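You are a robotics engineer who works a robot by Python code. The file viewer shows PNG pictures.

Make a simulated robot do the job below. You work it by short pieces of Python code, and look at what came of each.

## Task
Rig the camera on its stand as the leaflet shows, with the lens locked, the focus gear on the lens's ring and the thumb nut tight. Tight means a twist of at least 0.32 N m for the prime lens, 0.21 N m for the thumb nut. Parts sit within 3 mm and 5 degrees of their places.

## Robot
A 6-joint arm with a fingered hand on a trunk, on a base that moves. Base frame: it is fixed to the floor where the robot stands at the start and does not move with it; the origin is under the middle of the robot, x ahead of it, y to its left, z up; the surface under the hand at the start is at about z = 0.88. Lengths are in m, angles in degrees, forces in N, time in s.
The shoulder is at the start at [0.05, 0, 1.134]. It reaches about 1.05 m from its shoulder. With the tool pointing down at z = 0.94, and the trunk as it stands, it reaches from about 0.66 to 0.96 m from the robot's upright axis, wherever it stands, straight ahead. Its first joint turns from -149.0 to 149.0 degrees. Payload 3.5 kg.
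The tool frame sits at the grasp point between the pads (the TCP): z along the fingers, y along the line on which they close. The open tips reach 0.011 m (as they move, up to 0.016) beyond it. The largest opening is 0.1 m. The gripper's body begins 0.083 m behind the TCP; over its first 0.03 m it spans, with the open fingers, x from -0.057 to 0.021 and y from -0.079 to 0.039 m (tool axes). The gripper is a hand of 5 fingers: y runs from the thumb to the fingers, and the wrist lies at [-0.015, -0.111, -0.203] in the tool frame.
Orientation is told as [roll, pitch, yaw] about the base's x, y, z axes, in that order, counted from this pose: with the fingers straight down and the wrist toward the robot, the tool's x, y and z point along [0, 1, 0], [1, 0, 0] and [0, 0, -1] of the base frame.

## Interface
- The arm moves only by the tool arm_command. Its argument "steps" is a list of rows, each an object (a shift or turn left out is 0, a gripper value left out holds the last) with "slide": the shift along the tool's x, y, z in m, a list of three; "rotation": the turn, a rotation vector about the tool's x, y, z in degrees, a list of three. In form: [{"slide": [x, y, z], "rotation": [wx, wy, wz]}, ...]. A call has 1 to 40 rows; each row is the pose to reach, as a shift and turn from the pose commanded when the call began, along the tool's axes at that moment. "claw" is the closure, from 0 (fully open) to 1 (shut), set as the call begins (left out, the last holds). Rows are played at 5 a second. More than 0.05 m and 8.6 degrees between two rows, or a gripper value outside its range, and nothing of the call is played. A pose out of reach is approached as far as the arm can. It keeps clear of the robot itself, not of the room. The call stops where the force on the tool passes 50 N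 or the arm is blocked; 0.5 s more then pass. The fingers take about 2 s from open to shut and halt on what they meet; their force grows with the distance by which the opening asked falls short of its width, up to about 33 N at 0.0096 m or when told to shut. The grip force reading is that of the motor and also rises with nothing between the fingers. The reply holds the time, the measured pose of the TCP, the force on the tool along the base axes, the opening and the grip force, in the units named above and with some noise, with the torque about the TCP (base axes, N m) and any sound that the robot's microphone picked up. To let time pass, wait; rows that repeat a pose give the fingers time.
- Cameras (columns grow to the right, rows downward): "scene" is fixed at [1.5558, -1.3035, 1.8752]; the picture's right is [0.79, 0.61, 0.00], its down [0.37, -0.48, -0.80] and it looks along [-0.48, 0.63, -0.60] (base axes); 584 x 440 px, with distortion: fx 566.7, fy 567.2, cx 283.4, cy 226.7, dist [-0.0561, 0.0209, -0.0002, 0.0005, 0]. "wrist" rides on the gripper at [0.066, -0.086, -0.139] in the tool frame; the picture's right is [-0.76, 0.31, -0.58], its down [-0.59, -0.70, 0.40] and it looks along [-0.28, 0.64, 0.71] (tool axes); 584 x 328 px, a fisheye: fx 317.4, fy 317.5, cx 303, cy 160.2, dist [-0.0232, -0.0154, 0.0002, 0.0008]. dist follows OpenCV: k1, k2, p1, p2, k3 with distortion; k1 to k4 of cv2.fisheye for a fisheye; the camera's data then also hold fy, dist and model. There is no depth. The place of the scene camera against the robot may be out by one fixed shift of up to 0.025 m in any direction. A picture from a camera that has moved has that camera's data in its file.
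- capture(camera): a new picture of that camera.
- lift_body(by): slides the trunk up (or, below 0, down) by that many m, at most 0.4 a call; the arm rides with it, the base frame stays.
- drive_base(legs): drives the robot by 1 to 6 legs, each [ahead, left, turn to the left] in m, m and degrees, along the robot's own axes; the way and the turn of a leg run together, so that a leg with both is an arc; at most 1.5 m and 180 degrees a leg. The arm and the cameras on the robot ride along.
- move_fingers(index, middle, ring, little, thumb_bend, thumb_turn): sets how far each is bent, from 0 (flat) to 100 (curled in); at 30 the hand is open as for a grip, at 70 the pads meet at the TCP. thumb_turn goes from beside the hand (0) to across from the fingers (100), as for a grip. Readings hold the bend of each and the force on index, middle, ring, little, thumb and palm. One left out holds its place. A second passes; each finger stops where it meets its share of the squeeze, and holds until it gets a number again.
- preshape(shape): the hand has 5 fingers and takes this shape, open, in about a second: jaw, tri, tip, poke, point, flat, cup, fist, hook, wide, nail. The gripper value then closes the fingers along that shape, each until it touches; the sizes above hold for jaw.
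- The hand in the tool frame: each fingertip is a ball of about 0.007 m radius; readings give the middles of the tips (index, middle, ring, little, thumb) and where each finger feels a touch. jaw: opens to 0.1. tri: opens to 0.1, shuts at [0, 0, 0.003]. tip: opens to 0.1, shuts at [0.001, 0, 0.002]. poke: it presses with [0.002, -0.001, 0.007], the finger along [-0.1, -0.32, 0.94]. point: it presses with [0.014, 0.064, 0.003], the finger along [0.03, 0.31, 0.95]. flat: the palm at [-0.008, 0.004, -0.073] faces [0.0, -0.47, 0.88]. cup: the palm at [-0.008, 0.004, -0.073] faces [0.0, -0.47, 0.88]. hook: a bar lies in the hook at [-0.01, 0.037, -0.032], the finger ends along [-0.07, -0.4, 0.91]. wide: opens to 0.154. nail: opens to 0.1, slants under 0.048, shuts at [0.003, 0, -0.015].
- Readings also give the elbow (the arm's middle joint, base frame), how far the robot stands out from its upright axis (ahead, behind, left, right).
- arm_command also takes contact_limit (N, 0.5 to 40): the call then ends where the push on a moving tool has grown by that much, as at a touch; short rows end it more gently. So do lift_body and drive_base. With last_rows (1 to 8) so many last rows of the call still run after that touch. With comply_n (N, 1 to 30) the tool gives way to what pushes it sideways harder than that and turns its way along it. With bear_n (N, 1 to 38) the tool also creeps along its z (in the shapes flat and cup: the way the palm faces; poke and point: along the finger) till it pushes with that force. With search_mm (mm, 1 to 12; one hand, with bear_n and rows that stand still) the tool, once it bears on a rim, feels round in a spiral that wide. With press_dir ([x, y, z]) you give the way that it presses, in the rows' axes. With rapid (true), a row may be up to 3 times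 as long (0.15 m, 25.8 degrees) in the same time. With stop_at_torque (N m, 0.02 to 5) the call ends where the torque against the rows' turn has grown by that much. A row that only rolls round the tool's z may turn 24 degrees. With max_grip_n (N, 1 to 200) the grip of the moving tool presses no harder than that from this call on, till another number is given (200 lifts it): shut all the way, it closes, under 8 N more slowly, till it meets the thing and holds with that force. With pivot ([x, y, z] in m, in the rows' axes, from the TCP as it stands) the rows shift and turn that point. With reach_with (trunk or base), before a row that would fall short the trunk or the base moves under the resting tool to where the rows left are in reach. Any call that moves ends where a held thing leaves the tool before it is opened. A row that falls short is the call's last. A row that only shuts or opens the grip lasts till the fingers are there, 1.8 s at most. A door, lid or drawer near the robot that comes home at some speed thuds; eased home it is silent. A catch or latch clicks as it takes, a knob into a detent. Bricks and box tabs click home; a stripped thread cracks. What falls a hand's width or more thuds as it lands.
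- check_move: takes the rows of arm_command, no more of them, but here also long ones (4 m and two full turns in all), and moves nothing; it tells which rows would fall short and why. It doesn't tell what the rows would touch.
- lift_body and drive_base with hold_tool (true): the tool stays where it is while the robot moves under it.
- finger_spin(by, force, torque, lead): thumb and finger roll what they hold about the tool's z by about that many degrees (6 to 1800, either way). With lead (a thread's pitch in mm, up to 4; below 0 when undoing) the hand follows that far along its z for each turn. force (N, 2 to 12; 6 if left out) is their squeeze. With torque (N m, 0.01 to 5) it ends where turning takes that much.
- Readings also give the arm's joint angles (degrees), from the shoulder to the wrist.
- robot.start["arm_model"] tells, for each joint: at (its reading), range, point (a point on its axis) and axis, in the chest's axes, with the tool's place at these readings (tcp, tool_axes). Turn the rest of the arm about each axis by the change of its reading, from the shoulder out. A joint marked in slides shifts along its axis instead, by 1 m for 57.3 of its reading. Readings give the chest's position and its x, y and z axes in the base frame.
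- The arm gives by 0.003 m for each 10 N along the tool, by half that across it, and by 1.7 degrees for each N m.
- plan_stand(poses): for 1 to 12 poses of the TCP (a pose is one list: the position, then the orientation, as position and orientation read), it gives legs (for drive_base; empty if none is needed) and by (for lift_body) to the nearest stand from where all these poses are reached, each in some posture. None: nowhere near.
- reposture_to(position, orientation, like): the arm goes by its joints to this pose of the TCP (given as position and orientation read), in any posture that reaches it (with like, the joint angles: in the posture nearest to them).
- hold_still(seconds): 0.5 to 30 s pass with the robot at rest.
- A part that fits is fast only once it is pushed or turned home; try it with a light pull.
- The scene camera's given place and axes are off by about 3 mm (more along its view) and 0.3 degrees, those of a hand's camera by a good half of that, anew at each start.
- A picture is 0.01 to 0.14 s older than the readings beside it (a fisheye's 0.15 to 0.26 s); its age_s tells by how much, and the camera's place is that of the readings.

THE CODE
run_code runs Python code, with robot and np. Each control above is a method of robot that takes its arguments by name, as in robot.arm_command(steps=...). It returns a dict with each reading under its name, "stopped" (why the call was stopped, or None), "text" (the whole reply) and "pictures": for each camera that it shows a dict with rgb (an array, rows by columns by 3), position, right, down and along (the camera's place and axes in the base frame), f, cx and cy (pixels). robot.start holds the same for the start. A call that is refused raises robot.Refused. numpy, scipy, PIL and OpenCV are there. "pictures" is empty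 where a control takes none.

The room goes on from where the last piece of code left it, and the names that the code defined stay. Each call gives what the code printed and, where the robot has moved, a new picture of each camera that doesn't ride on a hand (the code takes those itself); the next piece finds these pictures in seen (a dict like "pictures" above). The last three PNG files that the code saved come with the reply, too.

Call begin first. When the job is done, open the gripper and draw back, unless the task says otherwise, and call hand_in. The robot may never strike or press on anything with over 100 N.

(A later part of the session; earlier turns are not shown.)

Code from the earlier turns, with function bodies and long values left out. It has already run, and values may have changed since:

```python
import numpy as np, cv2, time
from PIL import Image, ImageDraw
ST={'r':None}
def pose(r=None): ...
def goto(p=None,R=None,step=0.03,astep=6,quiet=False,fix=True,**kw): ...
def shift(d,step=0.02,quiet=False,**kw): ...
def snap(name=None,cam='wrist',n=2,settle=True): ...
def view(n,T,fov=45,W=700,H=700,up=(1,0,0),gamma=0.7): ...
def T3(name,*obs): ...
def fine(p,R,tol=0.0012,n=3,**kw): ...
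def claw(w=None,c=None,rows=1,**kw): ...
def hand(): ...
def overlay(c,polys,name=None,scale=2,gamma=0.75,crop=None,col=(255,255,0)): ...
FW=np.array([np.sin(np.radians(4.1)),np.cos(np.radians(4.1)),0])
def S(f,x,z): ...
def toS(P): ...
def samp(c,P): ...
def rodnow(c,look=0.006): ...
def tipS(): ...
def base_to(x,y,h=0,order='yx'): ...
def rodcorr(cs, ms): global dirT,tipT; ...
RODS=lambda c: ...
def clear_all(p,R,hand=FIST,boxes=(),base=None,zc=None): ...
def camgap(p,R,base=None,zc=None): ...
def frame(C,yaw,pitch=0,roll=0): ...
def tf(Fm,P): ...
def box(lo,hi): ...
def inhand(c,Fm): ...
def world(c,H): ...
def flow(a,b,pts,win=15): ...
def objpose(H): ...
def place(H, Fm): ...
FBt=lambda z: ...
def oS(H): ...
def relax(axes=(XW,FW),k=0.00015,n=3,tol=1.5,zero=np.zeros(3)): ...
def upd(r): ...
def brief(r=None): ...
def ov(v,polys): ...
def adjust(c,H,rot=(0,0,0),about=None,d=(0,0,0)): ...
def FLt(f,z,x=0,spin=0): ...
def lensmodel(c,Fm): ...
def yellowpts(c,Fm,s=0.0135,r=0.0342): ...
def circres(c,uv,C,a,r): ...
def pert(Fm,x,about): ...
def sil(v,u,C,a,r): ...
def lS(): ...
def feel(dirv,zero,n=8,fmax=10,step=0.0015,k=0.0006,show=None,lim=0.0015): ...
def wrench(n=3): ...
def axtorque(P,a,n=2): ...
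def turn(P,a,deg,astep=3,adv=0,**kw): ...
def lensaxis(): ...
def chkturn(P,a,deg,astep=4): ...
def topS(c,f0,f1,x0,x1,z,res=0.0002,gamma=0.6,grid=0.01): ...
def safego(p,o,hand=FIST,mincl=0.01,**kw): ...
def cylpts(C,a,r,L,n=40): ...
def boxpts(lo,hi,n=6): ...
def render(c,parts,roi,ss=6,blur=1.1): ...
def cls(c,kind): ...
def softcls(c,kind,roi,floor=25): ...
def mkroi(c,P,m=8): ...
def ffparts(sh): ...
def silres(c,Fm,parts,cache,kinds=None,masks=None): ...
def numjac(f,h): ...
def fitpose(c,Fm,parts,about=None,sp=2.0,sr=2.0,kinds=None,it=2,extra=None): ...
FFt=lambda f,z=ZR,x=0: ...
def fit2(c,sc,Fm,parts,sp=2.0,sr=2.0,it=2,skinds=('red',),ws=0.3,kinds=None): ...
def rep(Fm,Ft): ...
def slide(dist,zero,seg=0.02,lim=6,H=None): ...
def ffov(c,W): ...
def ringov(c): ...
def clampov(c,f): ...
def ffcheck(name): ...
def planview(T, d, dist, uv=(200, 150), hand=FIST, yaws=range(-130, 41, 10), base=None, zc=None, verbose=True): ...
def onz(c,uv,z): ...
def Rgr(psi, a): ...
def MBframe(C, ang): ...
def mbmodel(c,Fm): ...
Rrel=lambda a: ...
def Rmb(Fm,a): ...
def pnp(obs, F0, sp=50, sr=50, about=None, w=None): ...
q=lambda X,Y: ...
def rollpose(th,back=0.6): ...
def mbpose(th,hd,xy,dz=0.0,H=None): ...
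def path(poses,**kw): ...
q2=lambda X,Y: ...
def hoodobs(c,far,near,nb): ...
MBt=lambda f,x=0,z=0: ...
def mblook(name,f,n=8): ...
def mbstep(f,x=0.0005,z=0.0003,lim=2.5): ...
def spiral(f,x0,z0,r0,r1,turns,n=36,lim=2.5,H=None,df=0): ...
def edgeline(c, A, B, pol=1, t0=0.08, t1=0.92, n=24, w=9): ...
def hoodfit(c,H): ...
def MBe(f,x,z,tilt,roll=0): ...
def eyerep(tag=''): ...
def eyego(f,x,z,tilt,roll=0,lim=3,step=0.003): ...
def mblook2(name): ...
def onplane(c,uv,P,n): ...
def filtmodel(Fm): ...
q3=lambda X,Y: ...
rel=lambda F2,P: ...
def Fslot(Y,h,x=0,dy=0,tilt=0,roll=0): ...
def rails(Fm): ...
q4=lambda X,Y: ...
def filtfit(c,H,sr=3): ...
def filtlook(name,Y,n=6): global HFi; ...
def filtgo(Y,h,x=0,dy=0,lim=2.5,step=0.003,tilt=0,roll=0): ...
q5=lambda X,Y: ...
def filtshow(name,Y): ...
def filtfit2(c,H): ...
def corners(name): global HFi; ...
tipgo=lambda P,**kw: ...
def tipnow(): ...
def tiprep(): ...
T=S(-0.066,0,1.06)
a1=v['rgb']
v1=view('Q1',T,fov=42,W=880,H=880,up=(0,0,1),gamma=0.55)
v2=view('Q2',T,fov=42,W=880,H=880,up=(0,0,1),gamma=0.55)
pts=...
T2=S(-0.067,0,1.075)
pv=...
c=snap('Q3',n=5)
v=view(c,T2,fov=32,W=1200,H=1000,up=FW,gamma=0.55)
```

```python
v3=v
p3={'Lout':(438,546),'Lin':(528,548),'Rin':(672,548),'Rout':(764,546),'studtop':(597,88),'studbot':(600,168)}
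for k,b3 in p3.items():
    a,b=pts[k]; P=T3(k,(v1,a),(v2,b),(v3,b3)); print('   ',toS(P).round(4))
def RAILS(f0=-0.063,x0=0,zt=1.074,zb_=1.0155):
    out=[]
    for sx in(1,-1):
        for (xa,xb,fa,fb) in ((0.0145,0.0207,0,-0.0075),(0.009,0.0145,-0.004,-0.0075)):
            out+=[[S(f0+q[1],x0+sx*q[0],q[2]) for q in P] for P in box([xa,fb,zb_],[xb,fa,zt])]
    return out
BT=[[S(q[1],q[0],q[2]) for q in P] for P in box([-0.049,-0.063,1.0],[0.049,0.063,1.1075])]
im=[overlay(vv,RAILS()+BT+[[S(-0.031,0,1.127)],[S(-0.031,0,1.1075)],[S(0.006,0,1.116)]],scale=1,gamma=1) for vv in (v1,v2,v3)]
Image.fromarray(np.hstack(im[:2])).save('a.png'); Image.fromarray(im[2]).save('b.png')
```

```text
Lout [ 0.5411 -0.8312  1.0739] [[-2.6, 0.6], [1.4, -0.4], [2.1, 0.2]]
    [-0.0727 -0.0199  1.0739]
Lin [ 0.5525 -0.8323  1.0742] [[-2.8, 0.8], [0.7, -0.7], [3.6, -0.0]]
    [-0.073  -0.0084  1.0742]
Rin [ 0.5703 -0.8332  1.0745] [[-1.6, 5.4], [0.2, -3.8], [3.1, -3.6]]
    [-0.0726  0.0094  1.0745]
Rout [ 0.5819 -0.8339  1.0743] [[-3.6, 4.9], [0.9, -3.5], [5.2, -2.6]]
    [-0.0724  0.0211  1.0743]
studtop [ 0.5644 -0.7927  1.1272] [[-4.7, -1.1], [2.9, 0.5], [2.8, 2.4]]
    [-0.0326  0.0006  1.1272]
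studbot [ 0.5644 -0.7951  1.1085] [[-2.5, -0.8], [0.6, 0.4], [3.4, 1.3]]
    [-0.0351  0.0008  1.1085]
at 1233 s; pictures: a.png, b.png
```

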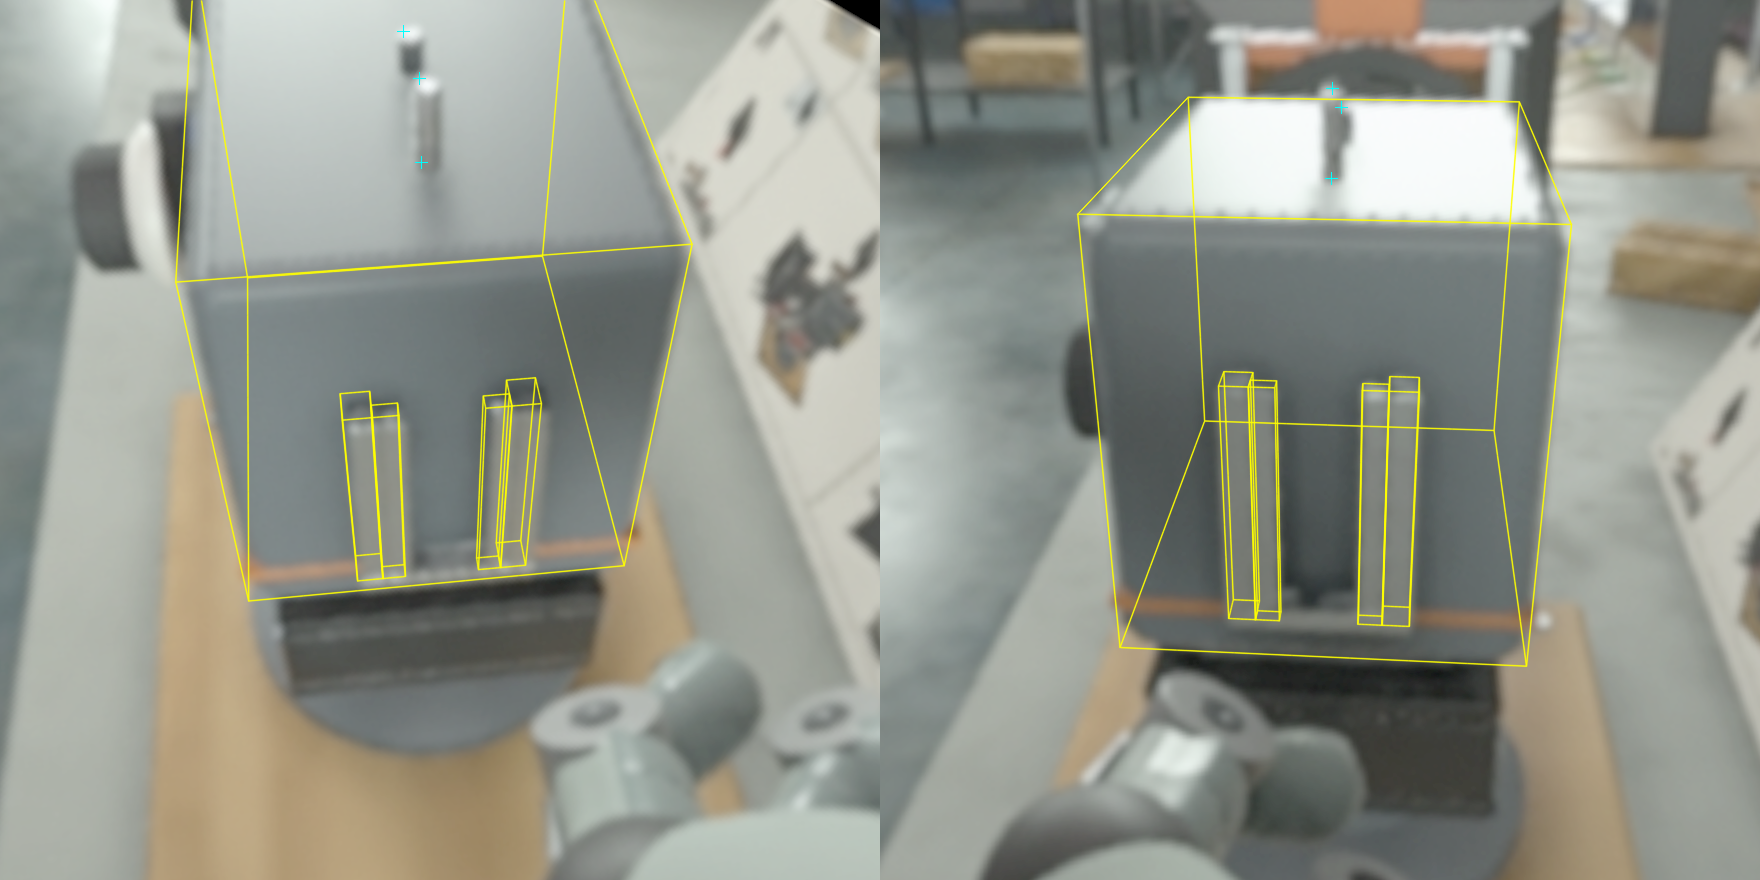

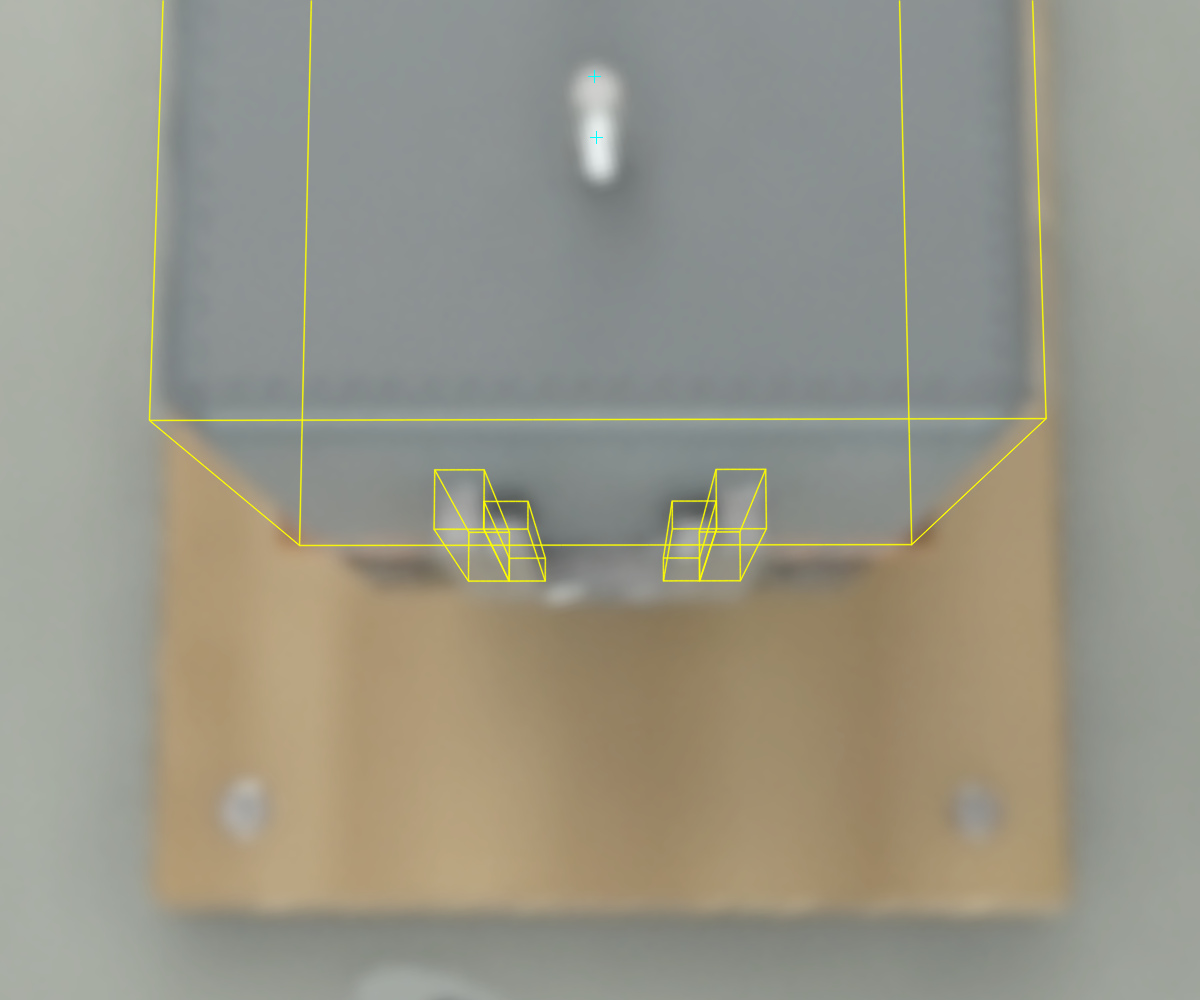

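```python
safego([0.50,-0.88,1.30],[0,10,-10])
goto([0.50,-0.80,1.30],[0,0,0])
base_to(-0.2,-0.18,0,'yx')
base_to(0.2,-0.18,0,'yx')
TB=np.array([1.08,-0.19,0.93])
for d in ([0.2,-1,-0.5],[0.3,-1,-0.7],[0,-1,-0.6],[0,-0.2,-1],[1,-0.3,-0.6]):
    print(d,end=' '); planview(TB,d,0.23)
```

```text
t 1234.3 p [0.497, -0.88, 1.2978] o [0.2, 10.0, -10.2] F [0.7, 0.3, -0.1] T [0.01, 0.02, 0.01] w 0.0 ff 0.1 
t 1235.8 p [0.5015, -0.7998, 1.302] o [0.0, 0.0, 0.0] F [-0.5, 0.5, 0.0] T [0.02, -0.01, 0.0] w 0.0 ff 0.1 
t 1240.0 p [0.547, -0.2173, 1.301] o [0.0, 0.0, -0.1] F [-0.3, 0.0, 0.2] T [-0.02, 0.01, 0.02] w 0.0 ff 0.0 
base [-0.1991, -0.2065, -1.4]
t 1243.4 p [0.9502, -0.1938, 1.2998] o [0.0, 0.0, -0.3] F [-0.3, -0.1, -0.1] T [-0.02, -0.02, -0.01] w 0.0 ff 0.1 
base [0.2038, -0.1737, -1.4]
[0.2, -1, -0.5] none
[0.3, -1, -0.7] none
[0, -1, -0.6] none
[0, -0.2, -1] none
[1, -0.3, -0.6] [ 1.057 -0.124  0.989] [-88.  66.  60.] mincl ('batt', 0.032) [ -13.4   81.     0.     9.   -40.   -35.3 -100.5] 95.3
at 1243 s; pictures: scene
```

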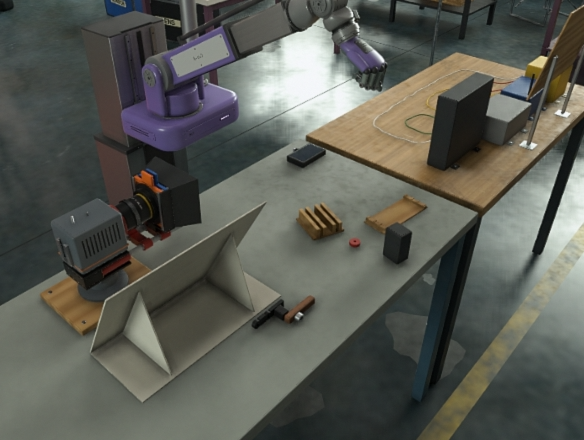

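```python
PV={}
for k,(d,T_) in enumerate((([0.1,-1,-0.5],TB),([0.5,-1,-0.6],TB),([0,-0.15,-1],TB+[0,0,0.04]),([1,-0.1,-0.6],TB))):
  for dist in (0.245,0.26,0.28):
    print(k,dist,end=' '); pv=planview(T_,d,dist)
    if pv is not None: PV[k]=(pv,T_); break
```

```text
0 0.245 [ 1.037 -0.145  1.012] [-47. -12. -40.] mincl ('batt', 0.031) [-17.9  85.4   0.   18.4 -65.5 -93.8  45.1] 111.5
1 0.245 [ 1.019 -0.166  1.009] [-41. -15. -23.] mincl ('batt', 0.03) [-16.4  85.    0.   12.9 -65.1 -73.6  42.7] 122.6
2 0.245 [ 1.051 -0.234  1.058] [ -8.  28. -31.] mincl ('batt', 0.063) [  1.8  96.4   0.   18.8 -10.  -91.3  23. ] 96.3
3 0.245 [ 1.045 -0.175  1.025] [-67.  24.  60.] mincl ('batt', 0.031) [ -5.   85.9   0.    7.3  -7.1 -28.4 -89.6] 100.4
at 1243 s; pictures: none, as the robot has not moved
```

```python
ims=[]; VB={}
for k in (2,1,0):
    pv,T_=PV[k]
    if k==2: safego(pv[0]+[0,0,0.1],pv[1])
    else: safego(pv[0]+[0,0.02,0.03],pv[1])
    safego(*pv,step=0.02)
    c=snap('B%d'%k,n=5)
    v=view(c,T_,fov=32,W=880,H=880,up=(0,0,1) if k!=2 else (0,-1,0),gamma=0.45); ims.append(v['rgb']); VB[k]=v
Image.fromarray(ims[0]).save('a.png'); Image.fromarray(np.hstack(ims[1:])).save('b.png')
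```

```text
>> 1246.0 {'out of reach, approached as far as the arm can': 'row 7 (row 7: joint 3 at its end (1 is at the shoulder); short by 0.007 m and 2.0 degrees)'}
t 1246.0 p [1.0468, -0.2319, 1.1636] o [-7.7, 27.1, -30.0] F [-0.2, -0.5, 0.0] T [0.01, 0.01, -0.01] w 0.0 ff 0.0 
t 1247.7 p [1.0496, -0.2348, 1.0579] o [-7.5, 28.4, -30.8] F [0.6, 0.6, 0.4] T [0.02, -0.01, 0.02] w 0.0 ff 0.1 
t 1251.1 p [1.0192, -0.1465, 1.0379] o [-41.7, -14.7, -23.5] F [-0.3, 0.6, 0.2] T [0.0, 0.01, 0.01] w 0.0 ff 0.1 
t 1251.9 p [1.0193, -0.1649, 1.0083] o [-41.1, -14.6, -23.6] F [-0.4, -0.4, 0.1] T [-0.03, 0.0, -0.02] w 0.0 ff 0.1 
t 1253.7 p [1.0376, -0.1276, 1.043] o [-47.0, -12.2, -40.0] F [0.2, -0.5, 0.0] T [0.03, -0.02, 0.02] w 0.0 ff 0.2 
t 1254.6 p [1.0373, -0.1426, 1.0114] o [-47.1, -11.8, -39.9] F [0.2, 0.6, -0.2] T [0.0, 0.02, -0.04] w 0.0 ff 0.1
at 1255 s; pictures: scene, a.png, b.png
```

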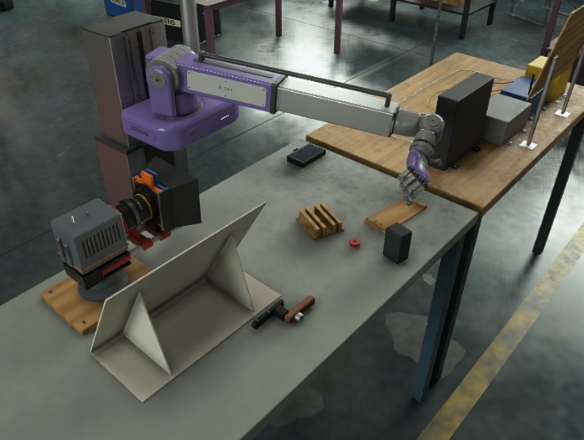

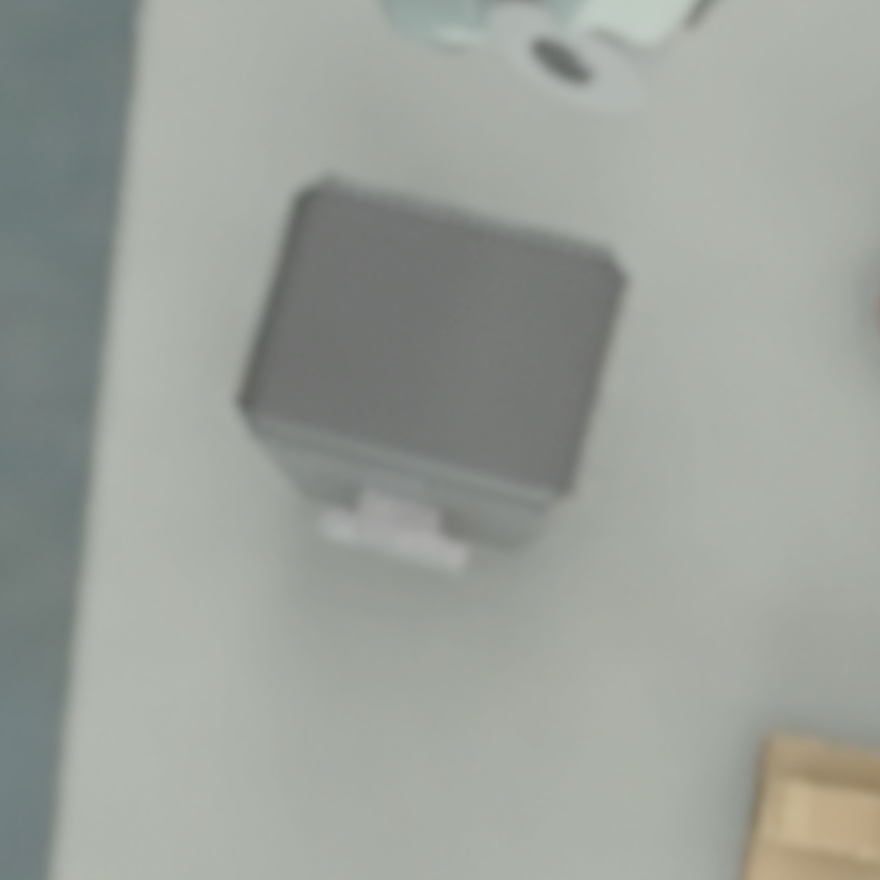

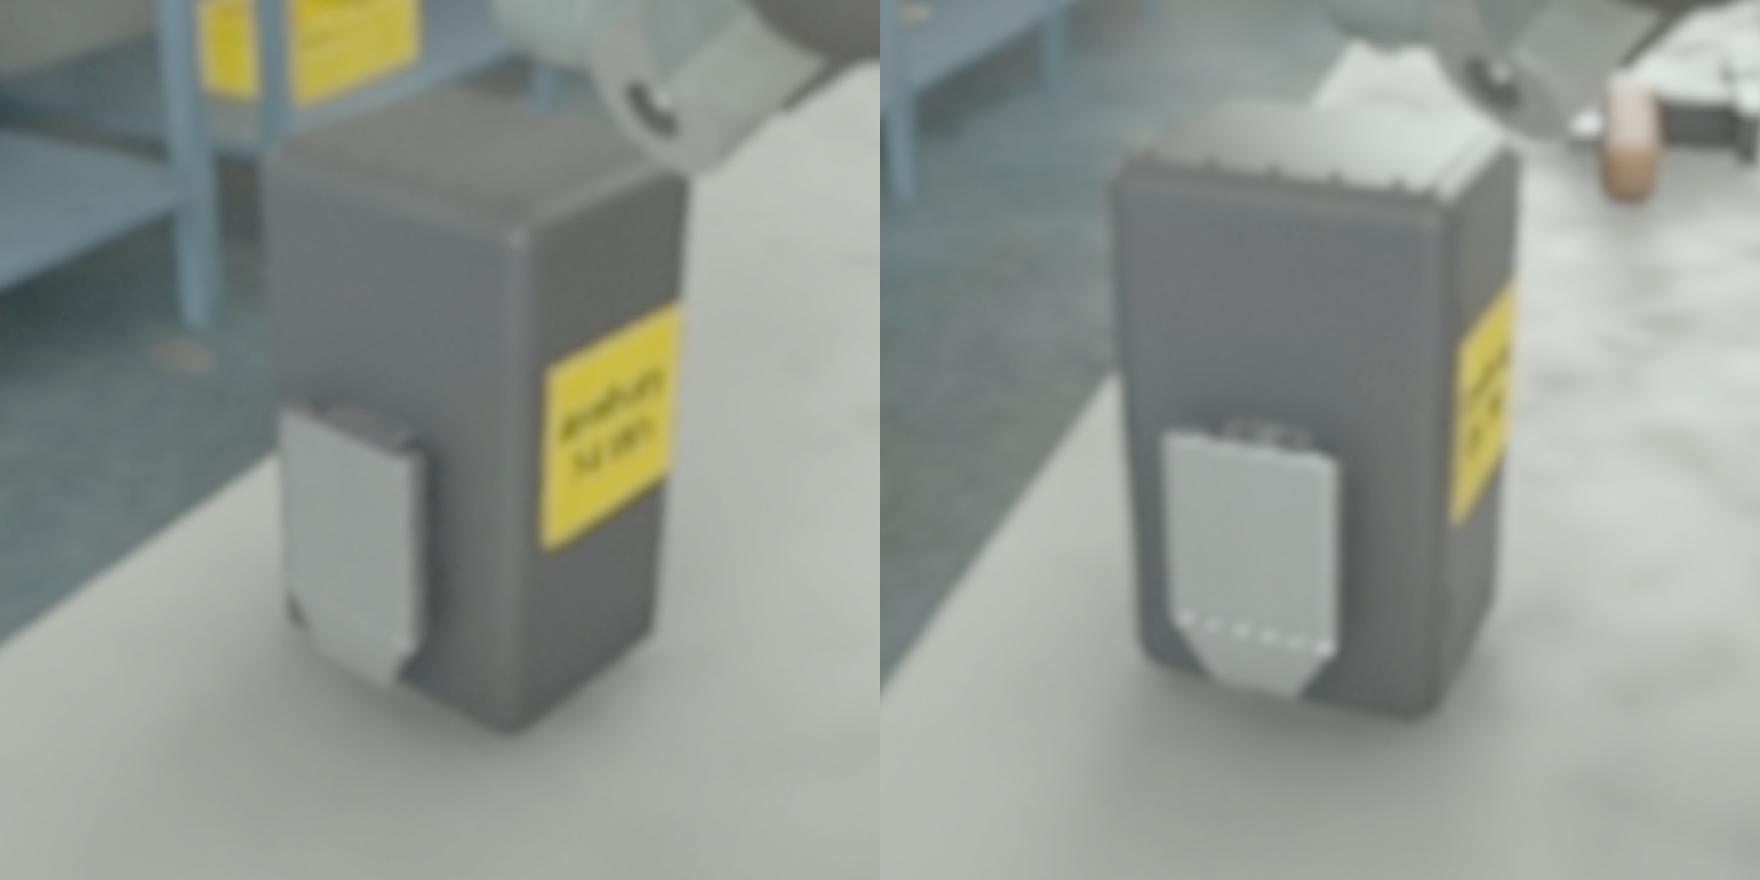

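```python
o=np.array([880,0])
A={}
A['tL']=T3('tongue top L',(VB[1],(281,413)),(VB[0],np.array((1163,436))-o),(VB[2],(320,530)))
A['tR']=T3('tongue top R',(VB[1],(408,461)),(VB[0],np.array((1336,466))-o),(VB[2],(463,570)))
A['mR']=T3('tongue mid R',(VB[1],(412,648)),(VB[0],np.array((1335,651))-o))
A['mL']=T3('tongue mid L',(VB[1],(293,592)),(VB[0],np.array((1175,619))-o))
A['bR']=T3('tongue bot R',(VB[1],(392,686)),(VB[0],np.array((1297,698))-o))
A['bL']=T3('tongue bot L',(VB[1],(318,650)),(VB[0],np.array((1208,684))-o))
A['lab1']=T3('label',(VB[1],(547,370)),(VB[0],np.array((1459,347))-o))
A['lab2']=T3('label',(VB[1],(544,550)),(VB[0],np.array((1452,527))-o))
A['lab3']=T3('label',(VB[1],(681,302)),(VB[0],np.array((1516,276))-o))
for z in (0.97,0.975): print([onz(VB[2],u,z).round(4) for u in ((305,172),(634,256),(570,508),(236,414))])
```

```text
tongue top L [ 1.1024 -0.1784  0.9351] [[-1.1, -0.6], [4.3, 0.8], [-2.7, 0.1]]
tongue top R [ 1.0759 -0.1711  0.9357] [[-0.2, 4.1], [-1.0, -4.0], [0.3, -0.1]]
tongue mid R [ 1.0758 -0.1718  0.9021] [[-0.0, 1.4], [-0.3, -1.4]]
tongue mid L [ 1.103  -0.1803  0.9002] [[-0.0, -2.2], [0.4, 2.2]]
tongue bot R [ 1.0826 -0.1773  0.8886] [[-0.0, 1.3], [-0.3, -1.3]]
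tongue bot L [ 1.0978 -0.1789  0.8896] [[-0.1, 3.1], [-0.6, -3.2]]
label [ 1.0583 -0.181   0.9508] [[0.0, 0.0], [-0.0, -0.0]]
label [ 1.0582 -0.1822  0.9196] [[0.0, 0.7], [-0.1, -0.7]]
label [ 1.0493 -0.2142  0.9502] [[0.0, 0.8], [-0.1, -0.8]]
[array([ 1.1022, -0.2346,  0.97  ]), array([ 1.0482, -0.2203,  0.97  ]), array([ 1.0592, -0.1789,  0.97  ]), array([ 1.1128, -0.1942,  0.97  ])]
[array([ 1.1017, -0.2329,  0.975 ]), array([ 1.0489, -0.2189,  0.975 ]), array([ 1.0596, -0.1784,  0.975 ]), array([ 1.1121, -0.1934,  0.975 ])]
at 1255 s; pictures: none, as the robot has not moved
```

```python
def batmodel(F,w=0.0272,d=0.021,h=0.090,ty=0.029):
    out=box([-w,-d,0],[w,d,h])
    out+=[np.array([[-0.0137,ty,0.0535],[0.0137,ty,0.0535],[0.0137,ty,0.019],[0.008,ty-0.0012,0.007],[-0.008,ty-0.0012,0.007],[-0.0137,ty,0.019],[-0.0137,ty,0.0535]])]
    out+=[np.array([[-0.0137,ty,0.0535],[-0.0137,ty-0.0035,0.0535],[0.0137,ty-0.0035,0.0535],[0.0137,ty,0.0535]])]
    out+=[np.array([[-w,0.017,0.0685],[-w,0.017,0.0375],[-w,-0.017,0.0375],[-w,-0.017,0.0685],[-w,0.017,0.0685]])]
    return [tf(F,P) for P in out]
FBa=frame(np.array([1.0808,-0.2052,0.882]),-15.5)
for k in A: print(k,((FBa[1].T@(A[k]-FBa[0]))*1000).round(1))
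im=[overlay(VB[k],batmodel(FBa),scale=1,gamma=1) for k in (2,1,0)]
Image.fromarray(im[0]).save('a.png'); Image.fromarray(np.hstack(im[1:])).save('b.png')
```

```text
tL [13.7 31.6 53.1]
tR [-13.9  31.5  53.7]
mR [-13.7  30.9  20.1]
mL [14.7 30.  18.2]
bR [-5.8 27.3  6.6]
bL [ 9.3 29.8  7.6]
lab1 [-28.1  17.4  68.8]
lab2 [-27.9  16.2  37.6]
lab3 [-27.9 -17.1  68.2]
at 1255 s; pictures: a.png, b.png
```

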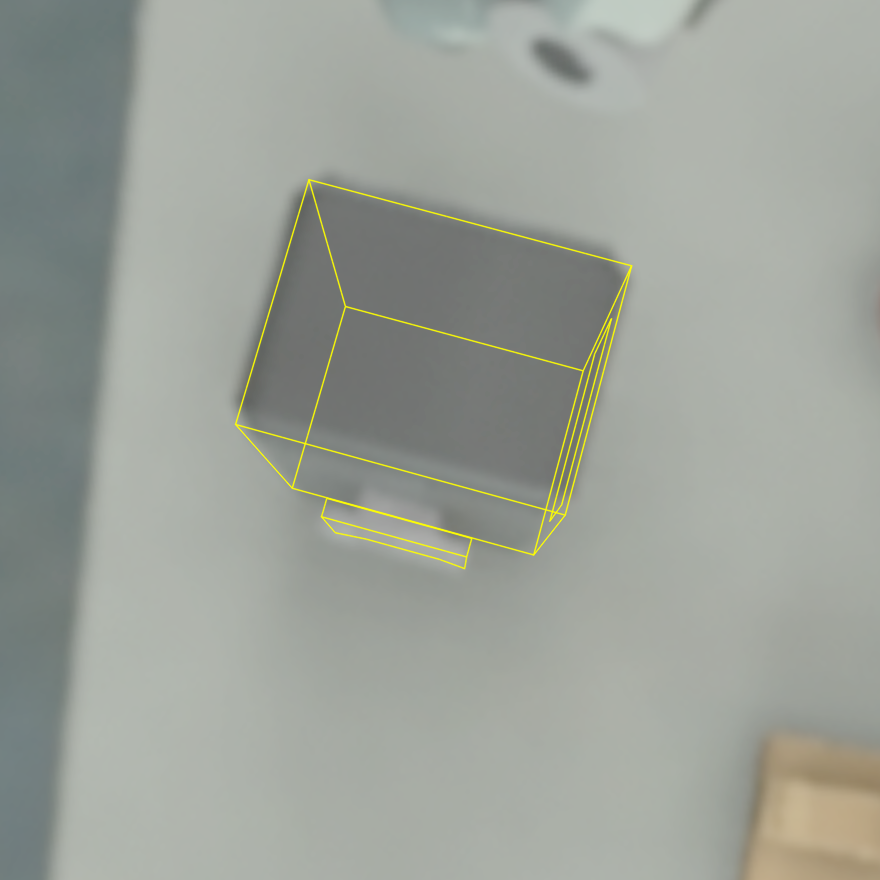

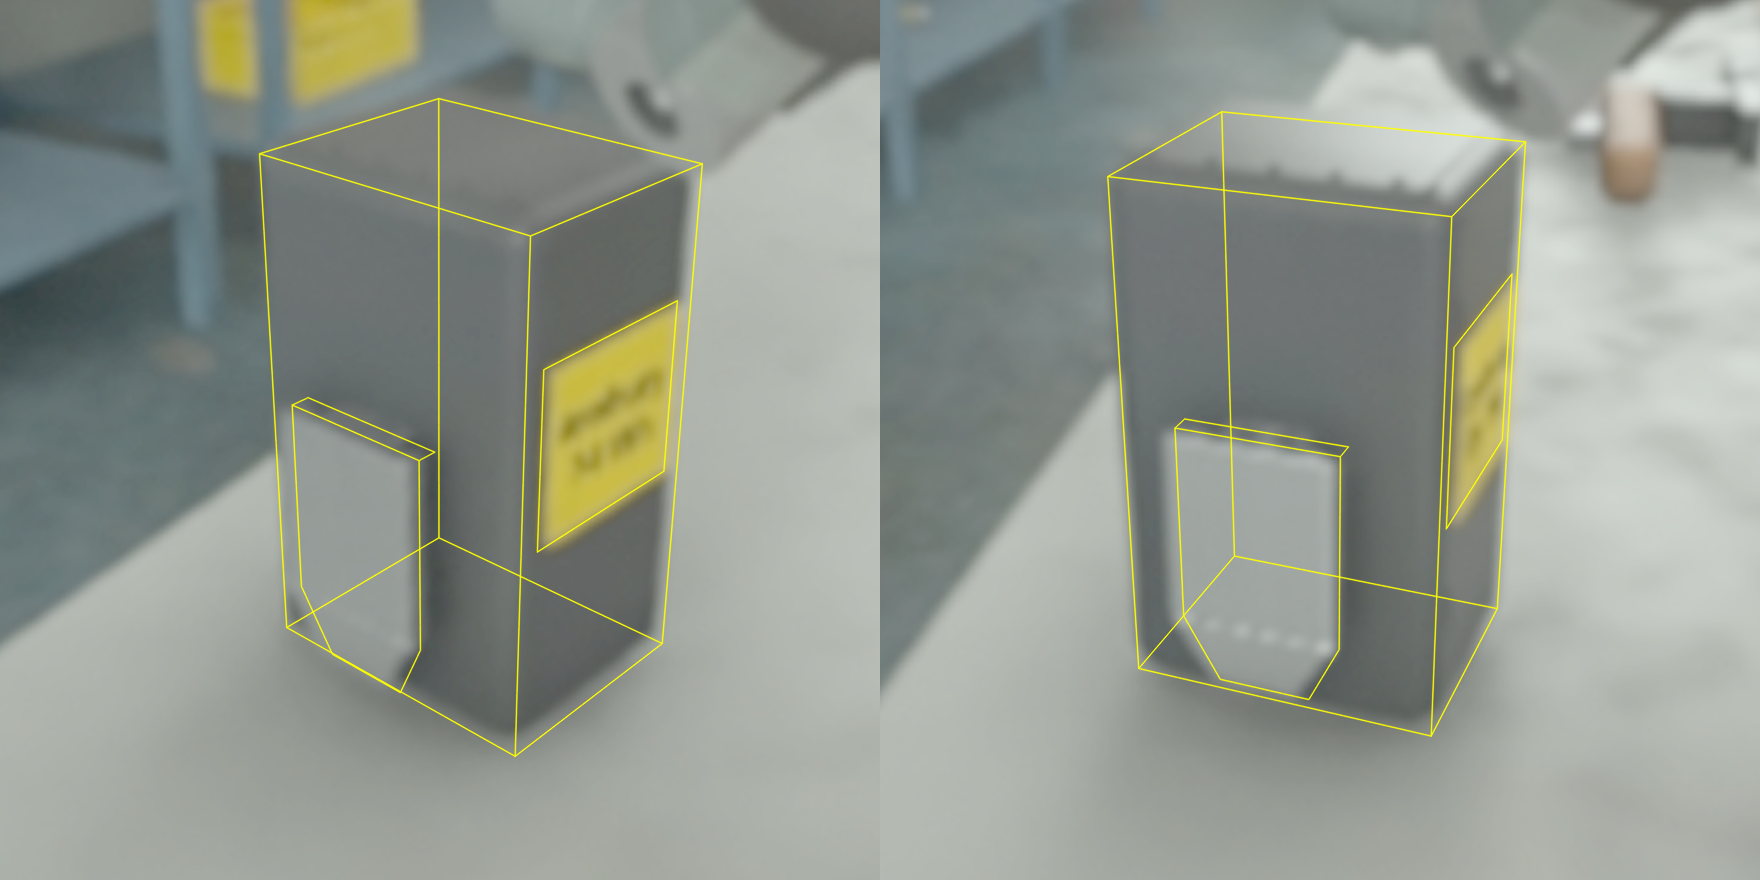

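```python
def batmodel(F,w=0.0272,d=0.0213,h=0.091,ty=0.0305):
    out=box([-w,-d,0],[w,d,h])
    out+=[np.array([[-0.0137,ty,0.0535],[0.0137,ty,0.0535],[0.0137,ty,0.019],[0.008,ty-0.0012,0.007],[-0.008,ty-0.0012,0.007],[-0.0137,ty,0.019],[-0.0137,ty,0.0535]])]
    out+=[np.array([[-0.0137,ty,0.0535],[-0.0137,ty-0.0035,0.0535],[0.0137,ty-0.0035,0.0535],[0.0137,ty,0.0535]])]
    out+=[np.array([[-w,0.017,0.0685],[-w,0.017,0.0375],[-w,-0.017,0.0375],[-w,-0.017,0.0685],[-w,0.017,0.0685]])]
    return [tf(F,P) for P in out]
safego([1.05,-0.15,1.08],pose()[1])
goto([1.081,-0.205,1.07],[0,0,-15.5])
upd(robot.preshape(shape='tri')); claw(0.085)
fine([1.0808,-0.2052,1.0],[0,0,-15.5]); hand()
c=snap('B3',n=4)
v=view(c,tf(FBa,[0,0,0.07]),fov=50,W=1000,H=1000,up=(0,0,1),gamma=0.5)
Image.fromarray(overlay(v,batmodel(FBa),scale=1,gamma=1)).save('a.png')
```

```text
t 1256.3 p [1.051, -0.1491, 1.08] o [-47.1, -11.8, -39.9] F [0.3, 0.5, -0.4] T [0.03, -0.03, -0.01] w 0.0 ff 0.0 
t 1259.3 p [1.0792, -0.2074, 1.069] o [-0.3, 0.0, -15.7] F [-0.1, -0.8, -0.3] T [0.0, -0.02, 0.02] w 0.0 ff 0.1 
t 1261.3 p [1.0792, -0.2073, 1.069] o [-0.3, 0.0, -15.7] F [-0.18, -0.11, -0.03] T [0.02, 0.02, 0.03] w 0.0841 ff 0.1 
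t 1262.6 p [1.0815, -0.2045, 1.0004] o [0.3, 0.1, -15.6] F [0.3, -0.1, -0.5] T [0.01, -0.02, 0.03] w 0.0857 ff 0.1 
bend [36.0, 36.0, 94.0, 96.0, 36.0, 98.0] ff [0.0, 0.0, 0.1, 0.0, 0.0, 0.0] tips [[0.0086, 0.0493, 0.0017], [-0.009, 0.0488, 0.005], [-0.0227, -0.0169, -0.0408], [-0.0327, -0.0163, -0.0492], [-0.0002, -0.0503, 0.0028]] {}
at 1263 s; pictures: scene, a.png
```

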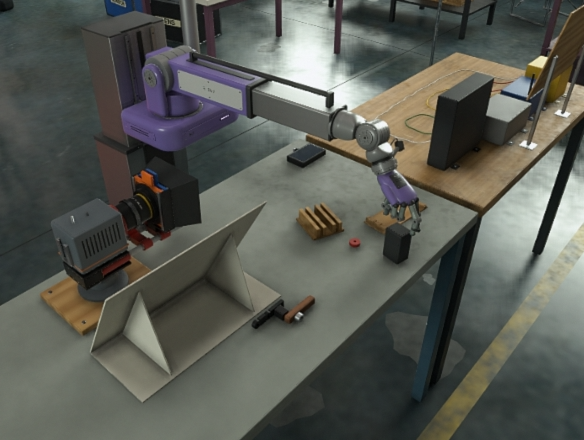

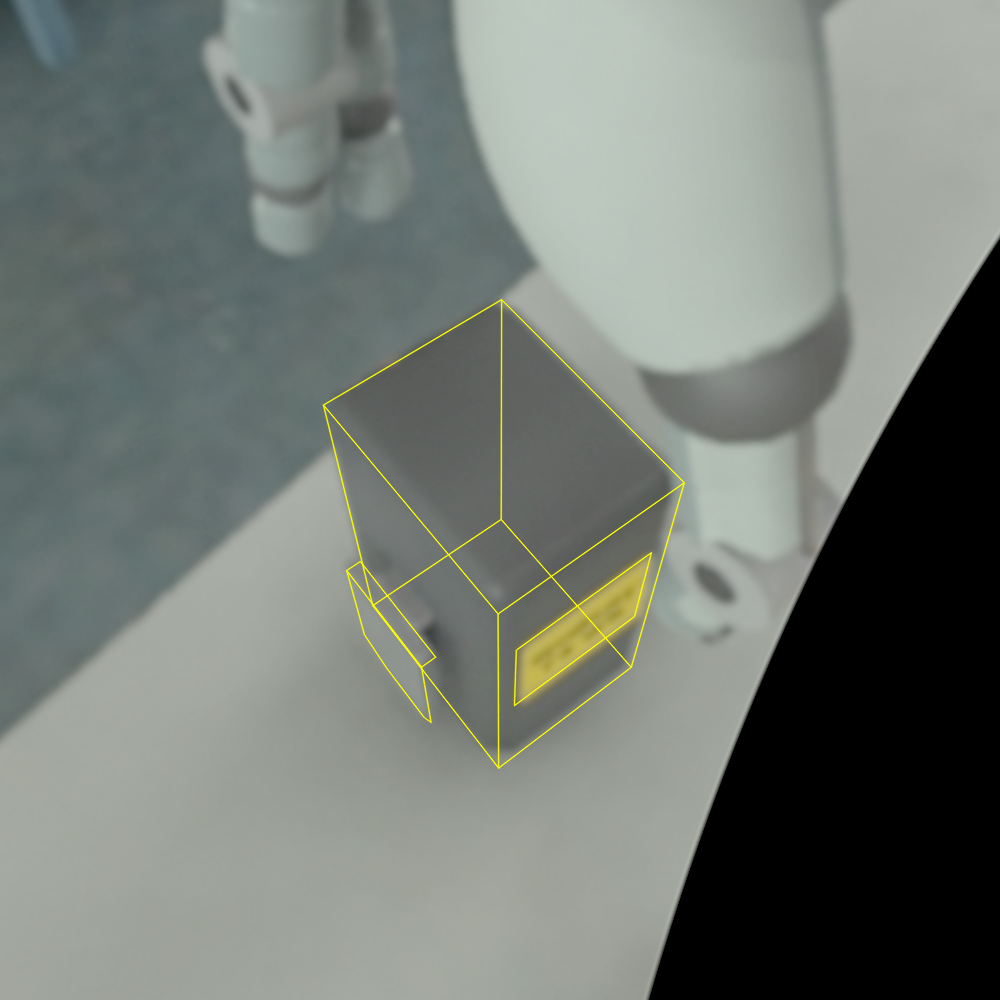

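```python
r=goto([1.0808,-0.2052,0.953],[0,0,-15.5],step=0.008,contact_limit=3); hand()
assert not r['stopped']
claw(0.064,rows=2); claw(c=1,rows=4,max_grip_n=25); hand()
c=snap('B4',n=3); HBa=inhand(c,FBa)
shift([0,0,0.02],step=0.006); shift([0,0,0.06],step=0.02); hand()
c=snap('B5',n=4); W=world(c,HBa)
v=view(c,tf(W,[0,0,0.05]),fov=45,W=880,H=880,up=(0,0,1),gamma=0.5); v0=view('B4',tf(FBa,[0,0,0.05]),fov=45,W=880,H=880,up=(0,0,1),gamma=0.5)
Image.fromarray(np.hstack([overlay(v0,batmodel(FBa),scale=1,gamma=1),overlay(v,batmodel(W),scale=1,gamma=1)])).save('a.png'); print(ST['r']['mean force'])
```

```text
t 1265.4 p [1.0809, -0.2041, 0.9551] o [-0.1, -0.3, -15.2] F [-0.9, 0.5, 0.4] T [-0.02, -0.05, 0.0] w 0.0857 ff 0.0 
bend [36.0, 36.0, 94.0, 96.0, 36.0, 98.0] ff [0.0, 0.1, 0.0, 0.0, 0.1, 0.1] tips [[0.0086, 0.0493, 0.0017], [-0.009, 0.0488, 0.005], [-0.0227, -0.0169, -0.0408], [-0.0327, -0.0163, -0.0492], [-0.0002, -0.0503, 0.0028]] {}
t 1267.3 p [1.0809, -0.2041, 0.9554] o [-0.1, -0.2, -15.2] F [0.8, 0.0, -0.05] T [0.0, 0.04, -0.03] w 0.0663 ff 0.0 
t 1269.0 p [1.0803, -0.2052, 0.9553] o [0.0, 0.1, -15.3] F [0.13, -0.12, 0.17] T [0.06, 0.22, -0.02] w 0.0563 ff 24.9 
bend [47.0, 49.0, 97.0, 100.0, 49.0, 100.0] ff [11.9, 11.5, 0.0, 0.0, 23.8, 0.0] tips [[0.008, 0.0352, 0.0051], [-0.0095, 0.0335, 0.0031], [-0.0228, -0.0183, -0.0471], [-0.0309, -0.018, -0.0562], [0.0, -0.034, 0.0032]] {'touch': [[0.0094, 0.0282, -0.0187], [-0.008, 0.0289, 0.0039], None, None, [0.0001, -0.0294, 0.0031]]}
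t 1270.7 p [1.08, -0.2045, 0.9746] o [-0.1, -0.1, -15.2] F [-0.4, -0.1, -4.7] T [-0.02, -0.02, -0.01] w 0.0543 ff 24.9 
t 1271.7 p [1.0807, -0.2034, 1.0331] o [-0.1, -0.2, -15.2] F [0.5, -0.2, -4.4] T [-0.01, -0.01, 0.01] w 0.0543 ff 25.1 
bend [47.0, 49.0, 100.0, 100.0, 51.0, 100.0] ff [10.2, 12.2, 0.1, 0.0, 22.4, 0.0] tips [[0.008, 0.0352, 0.0051], [-0.0095, 0.0335, 0.0031], [-0.0227, -0.02, -0.054], [-0.0325, -0.0177, -0.0621], [0.0, -0.034, 0.0032]] {'touch': [[0.009, 0.0276, -0.0177], [-0.0092, 0.0286, 0.0041], None, None, [0.0004, -0.0289, 0.0033]]}
[0.19, 0.01, -4.44]
at 1272 s; pictures: scene, a.png
```

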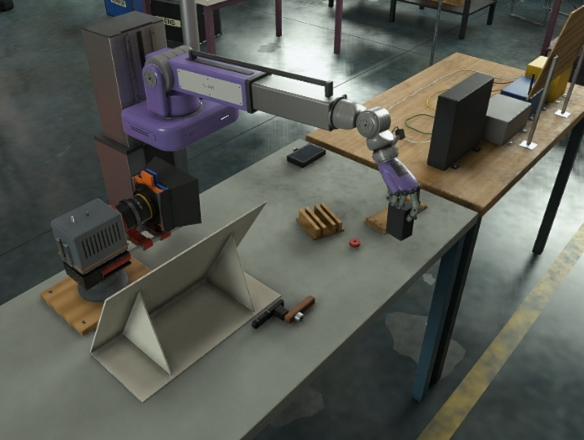

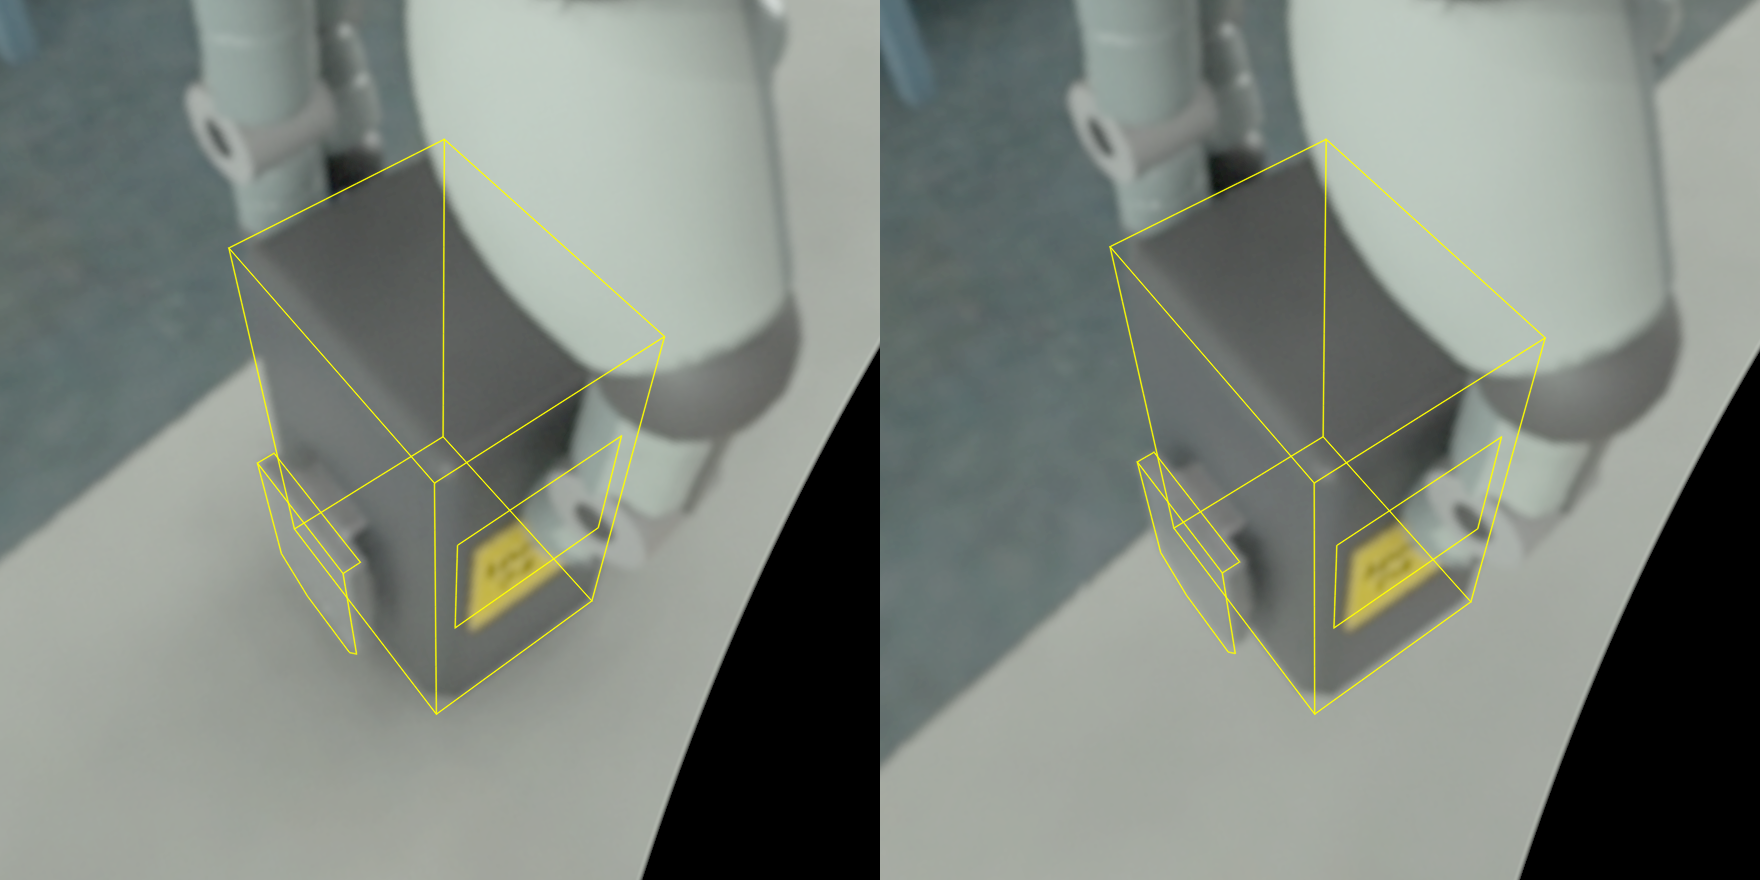

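```python
c=snap('B6',n=8); W=world(c,HBa)
vb=view(c,tf(W,[-0.005,0.015,0.05]),fov=32,W=1400,H=1400,up=(0,0,1),gamma=0.5)
a=vb['rgb'].astype(float); a=np.clip((a-70)*2.2,0,255).astype(np.uint8)
Image.fromarray(a).save('a.png'); print(HBa)
```

```text
(array([-0.0001,  0.0006,  0.0744]), array([[-0.0038,  1.    , -0.0019],
       [ 1.    ,  0.0038, -0.0028],
       [-0.0028, -0.0019, -1.    ]]))
at 1273 s; pictures: scene, a.png
```

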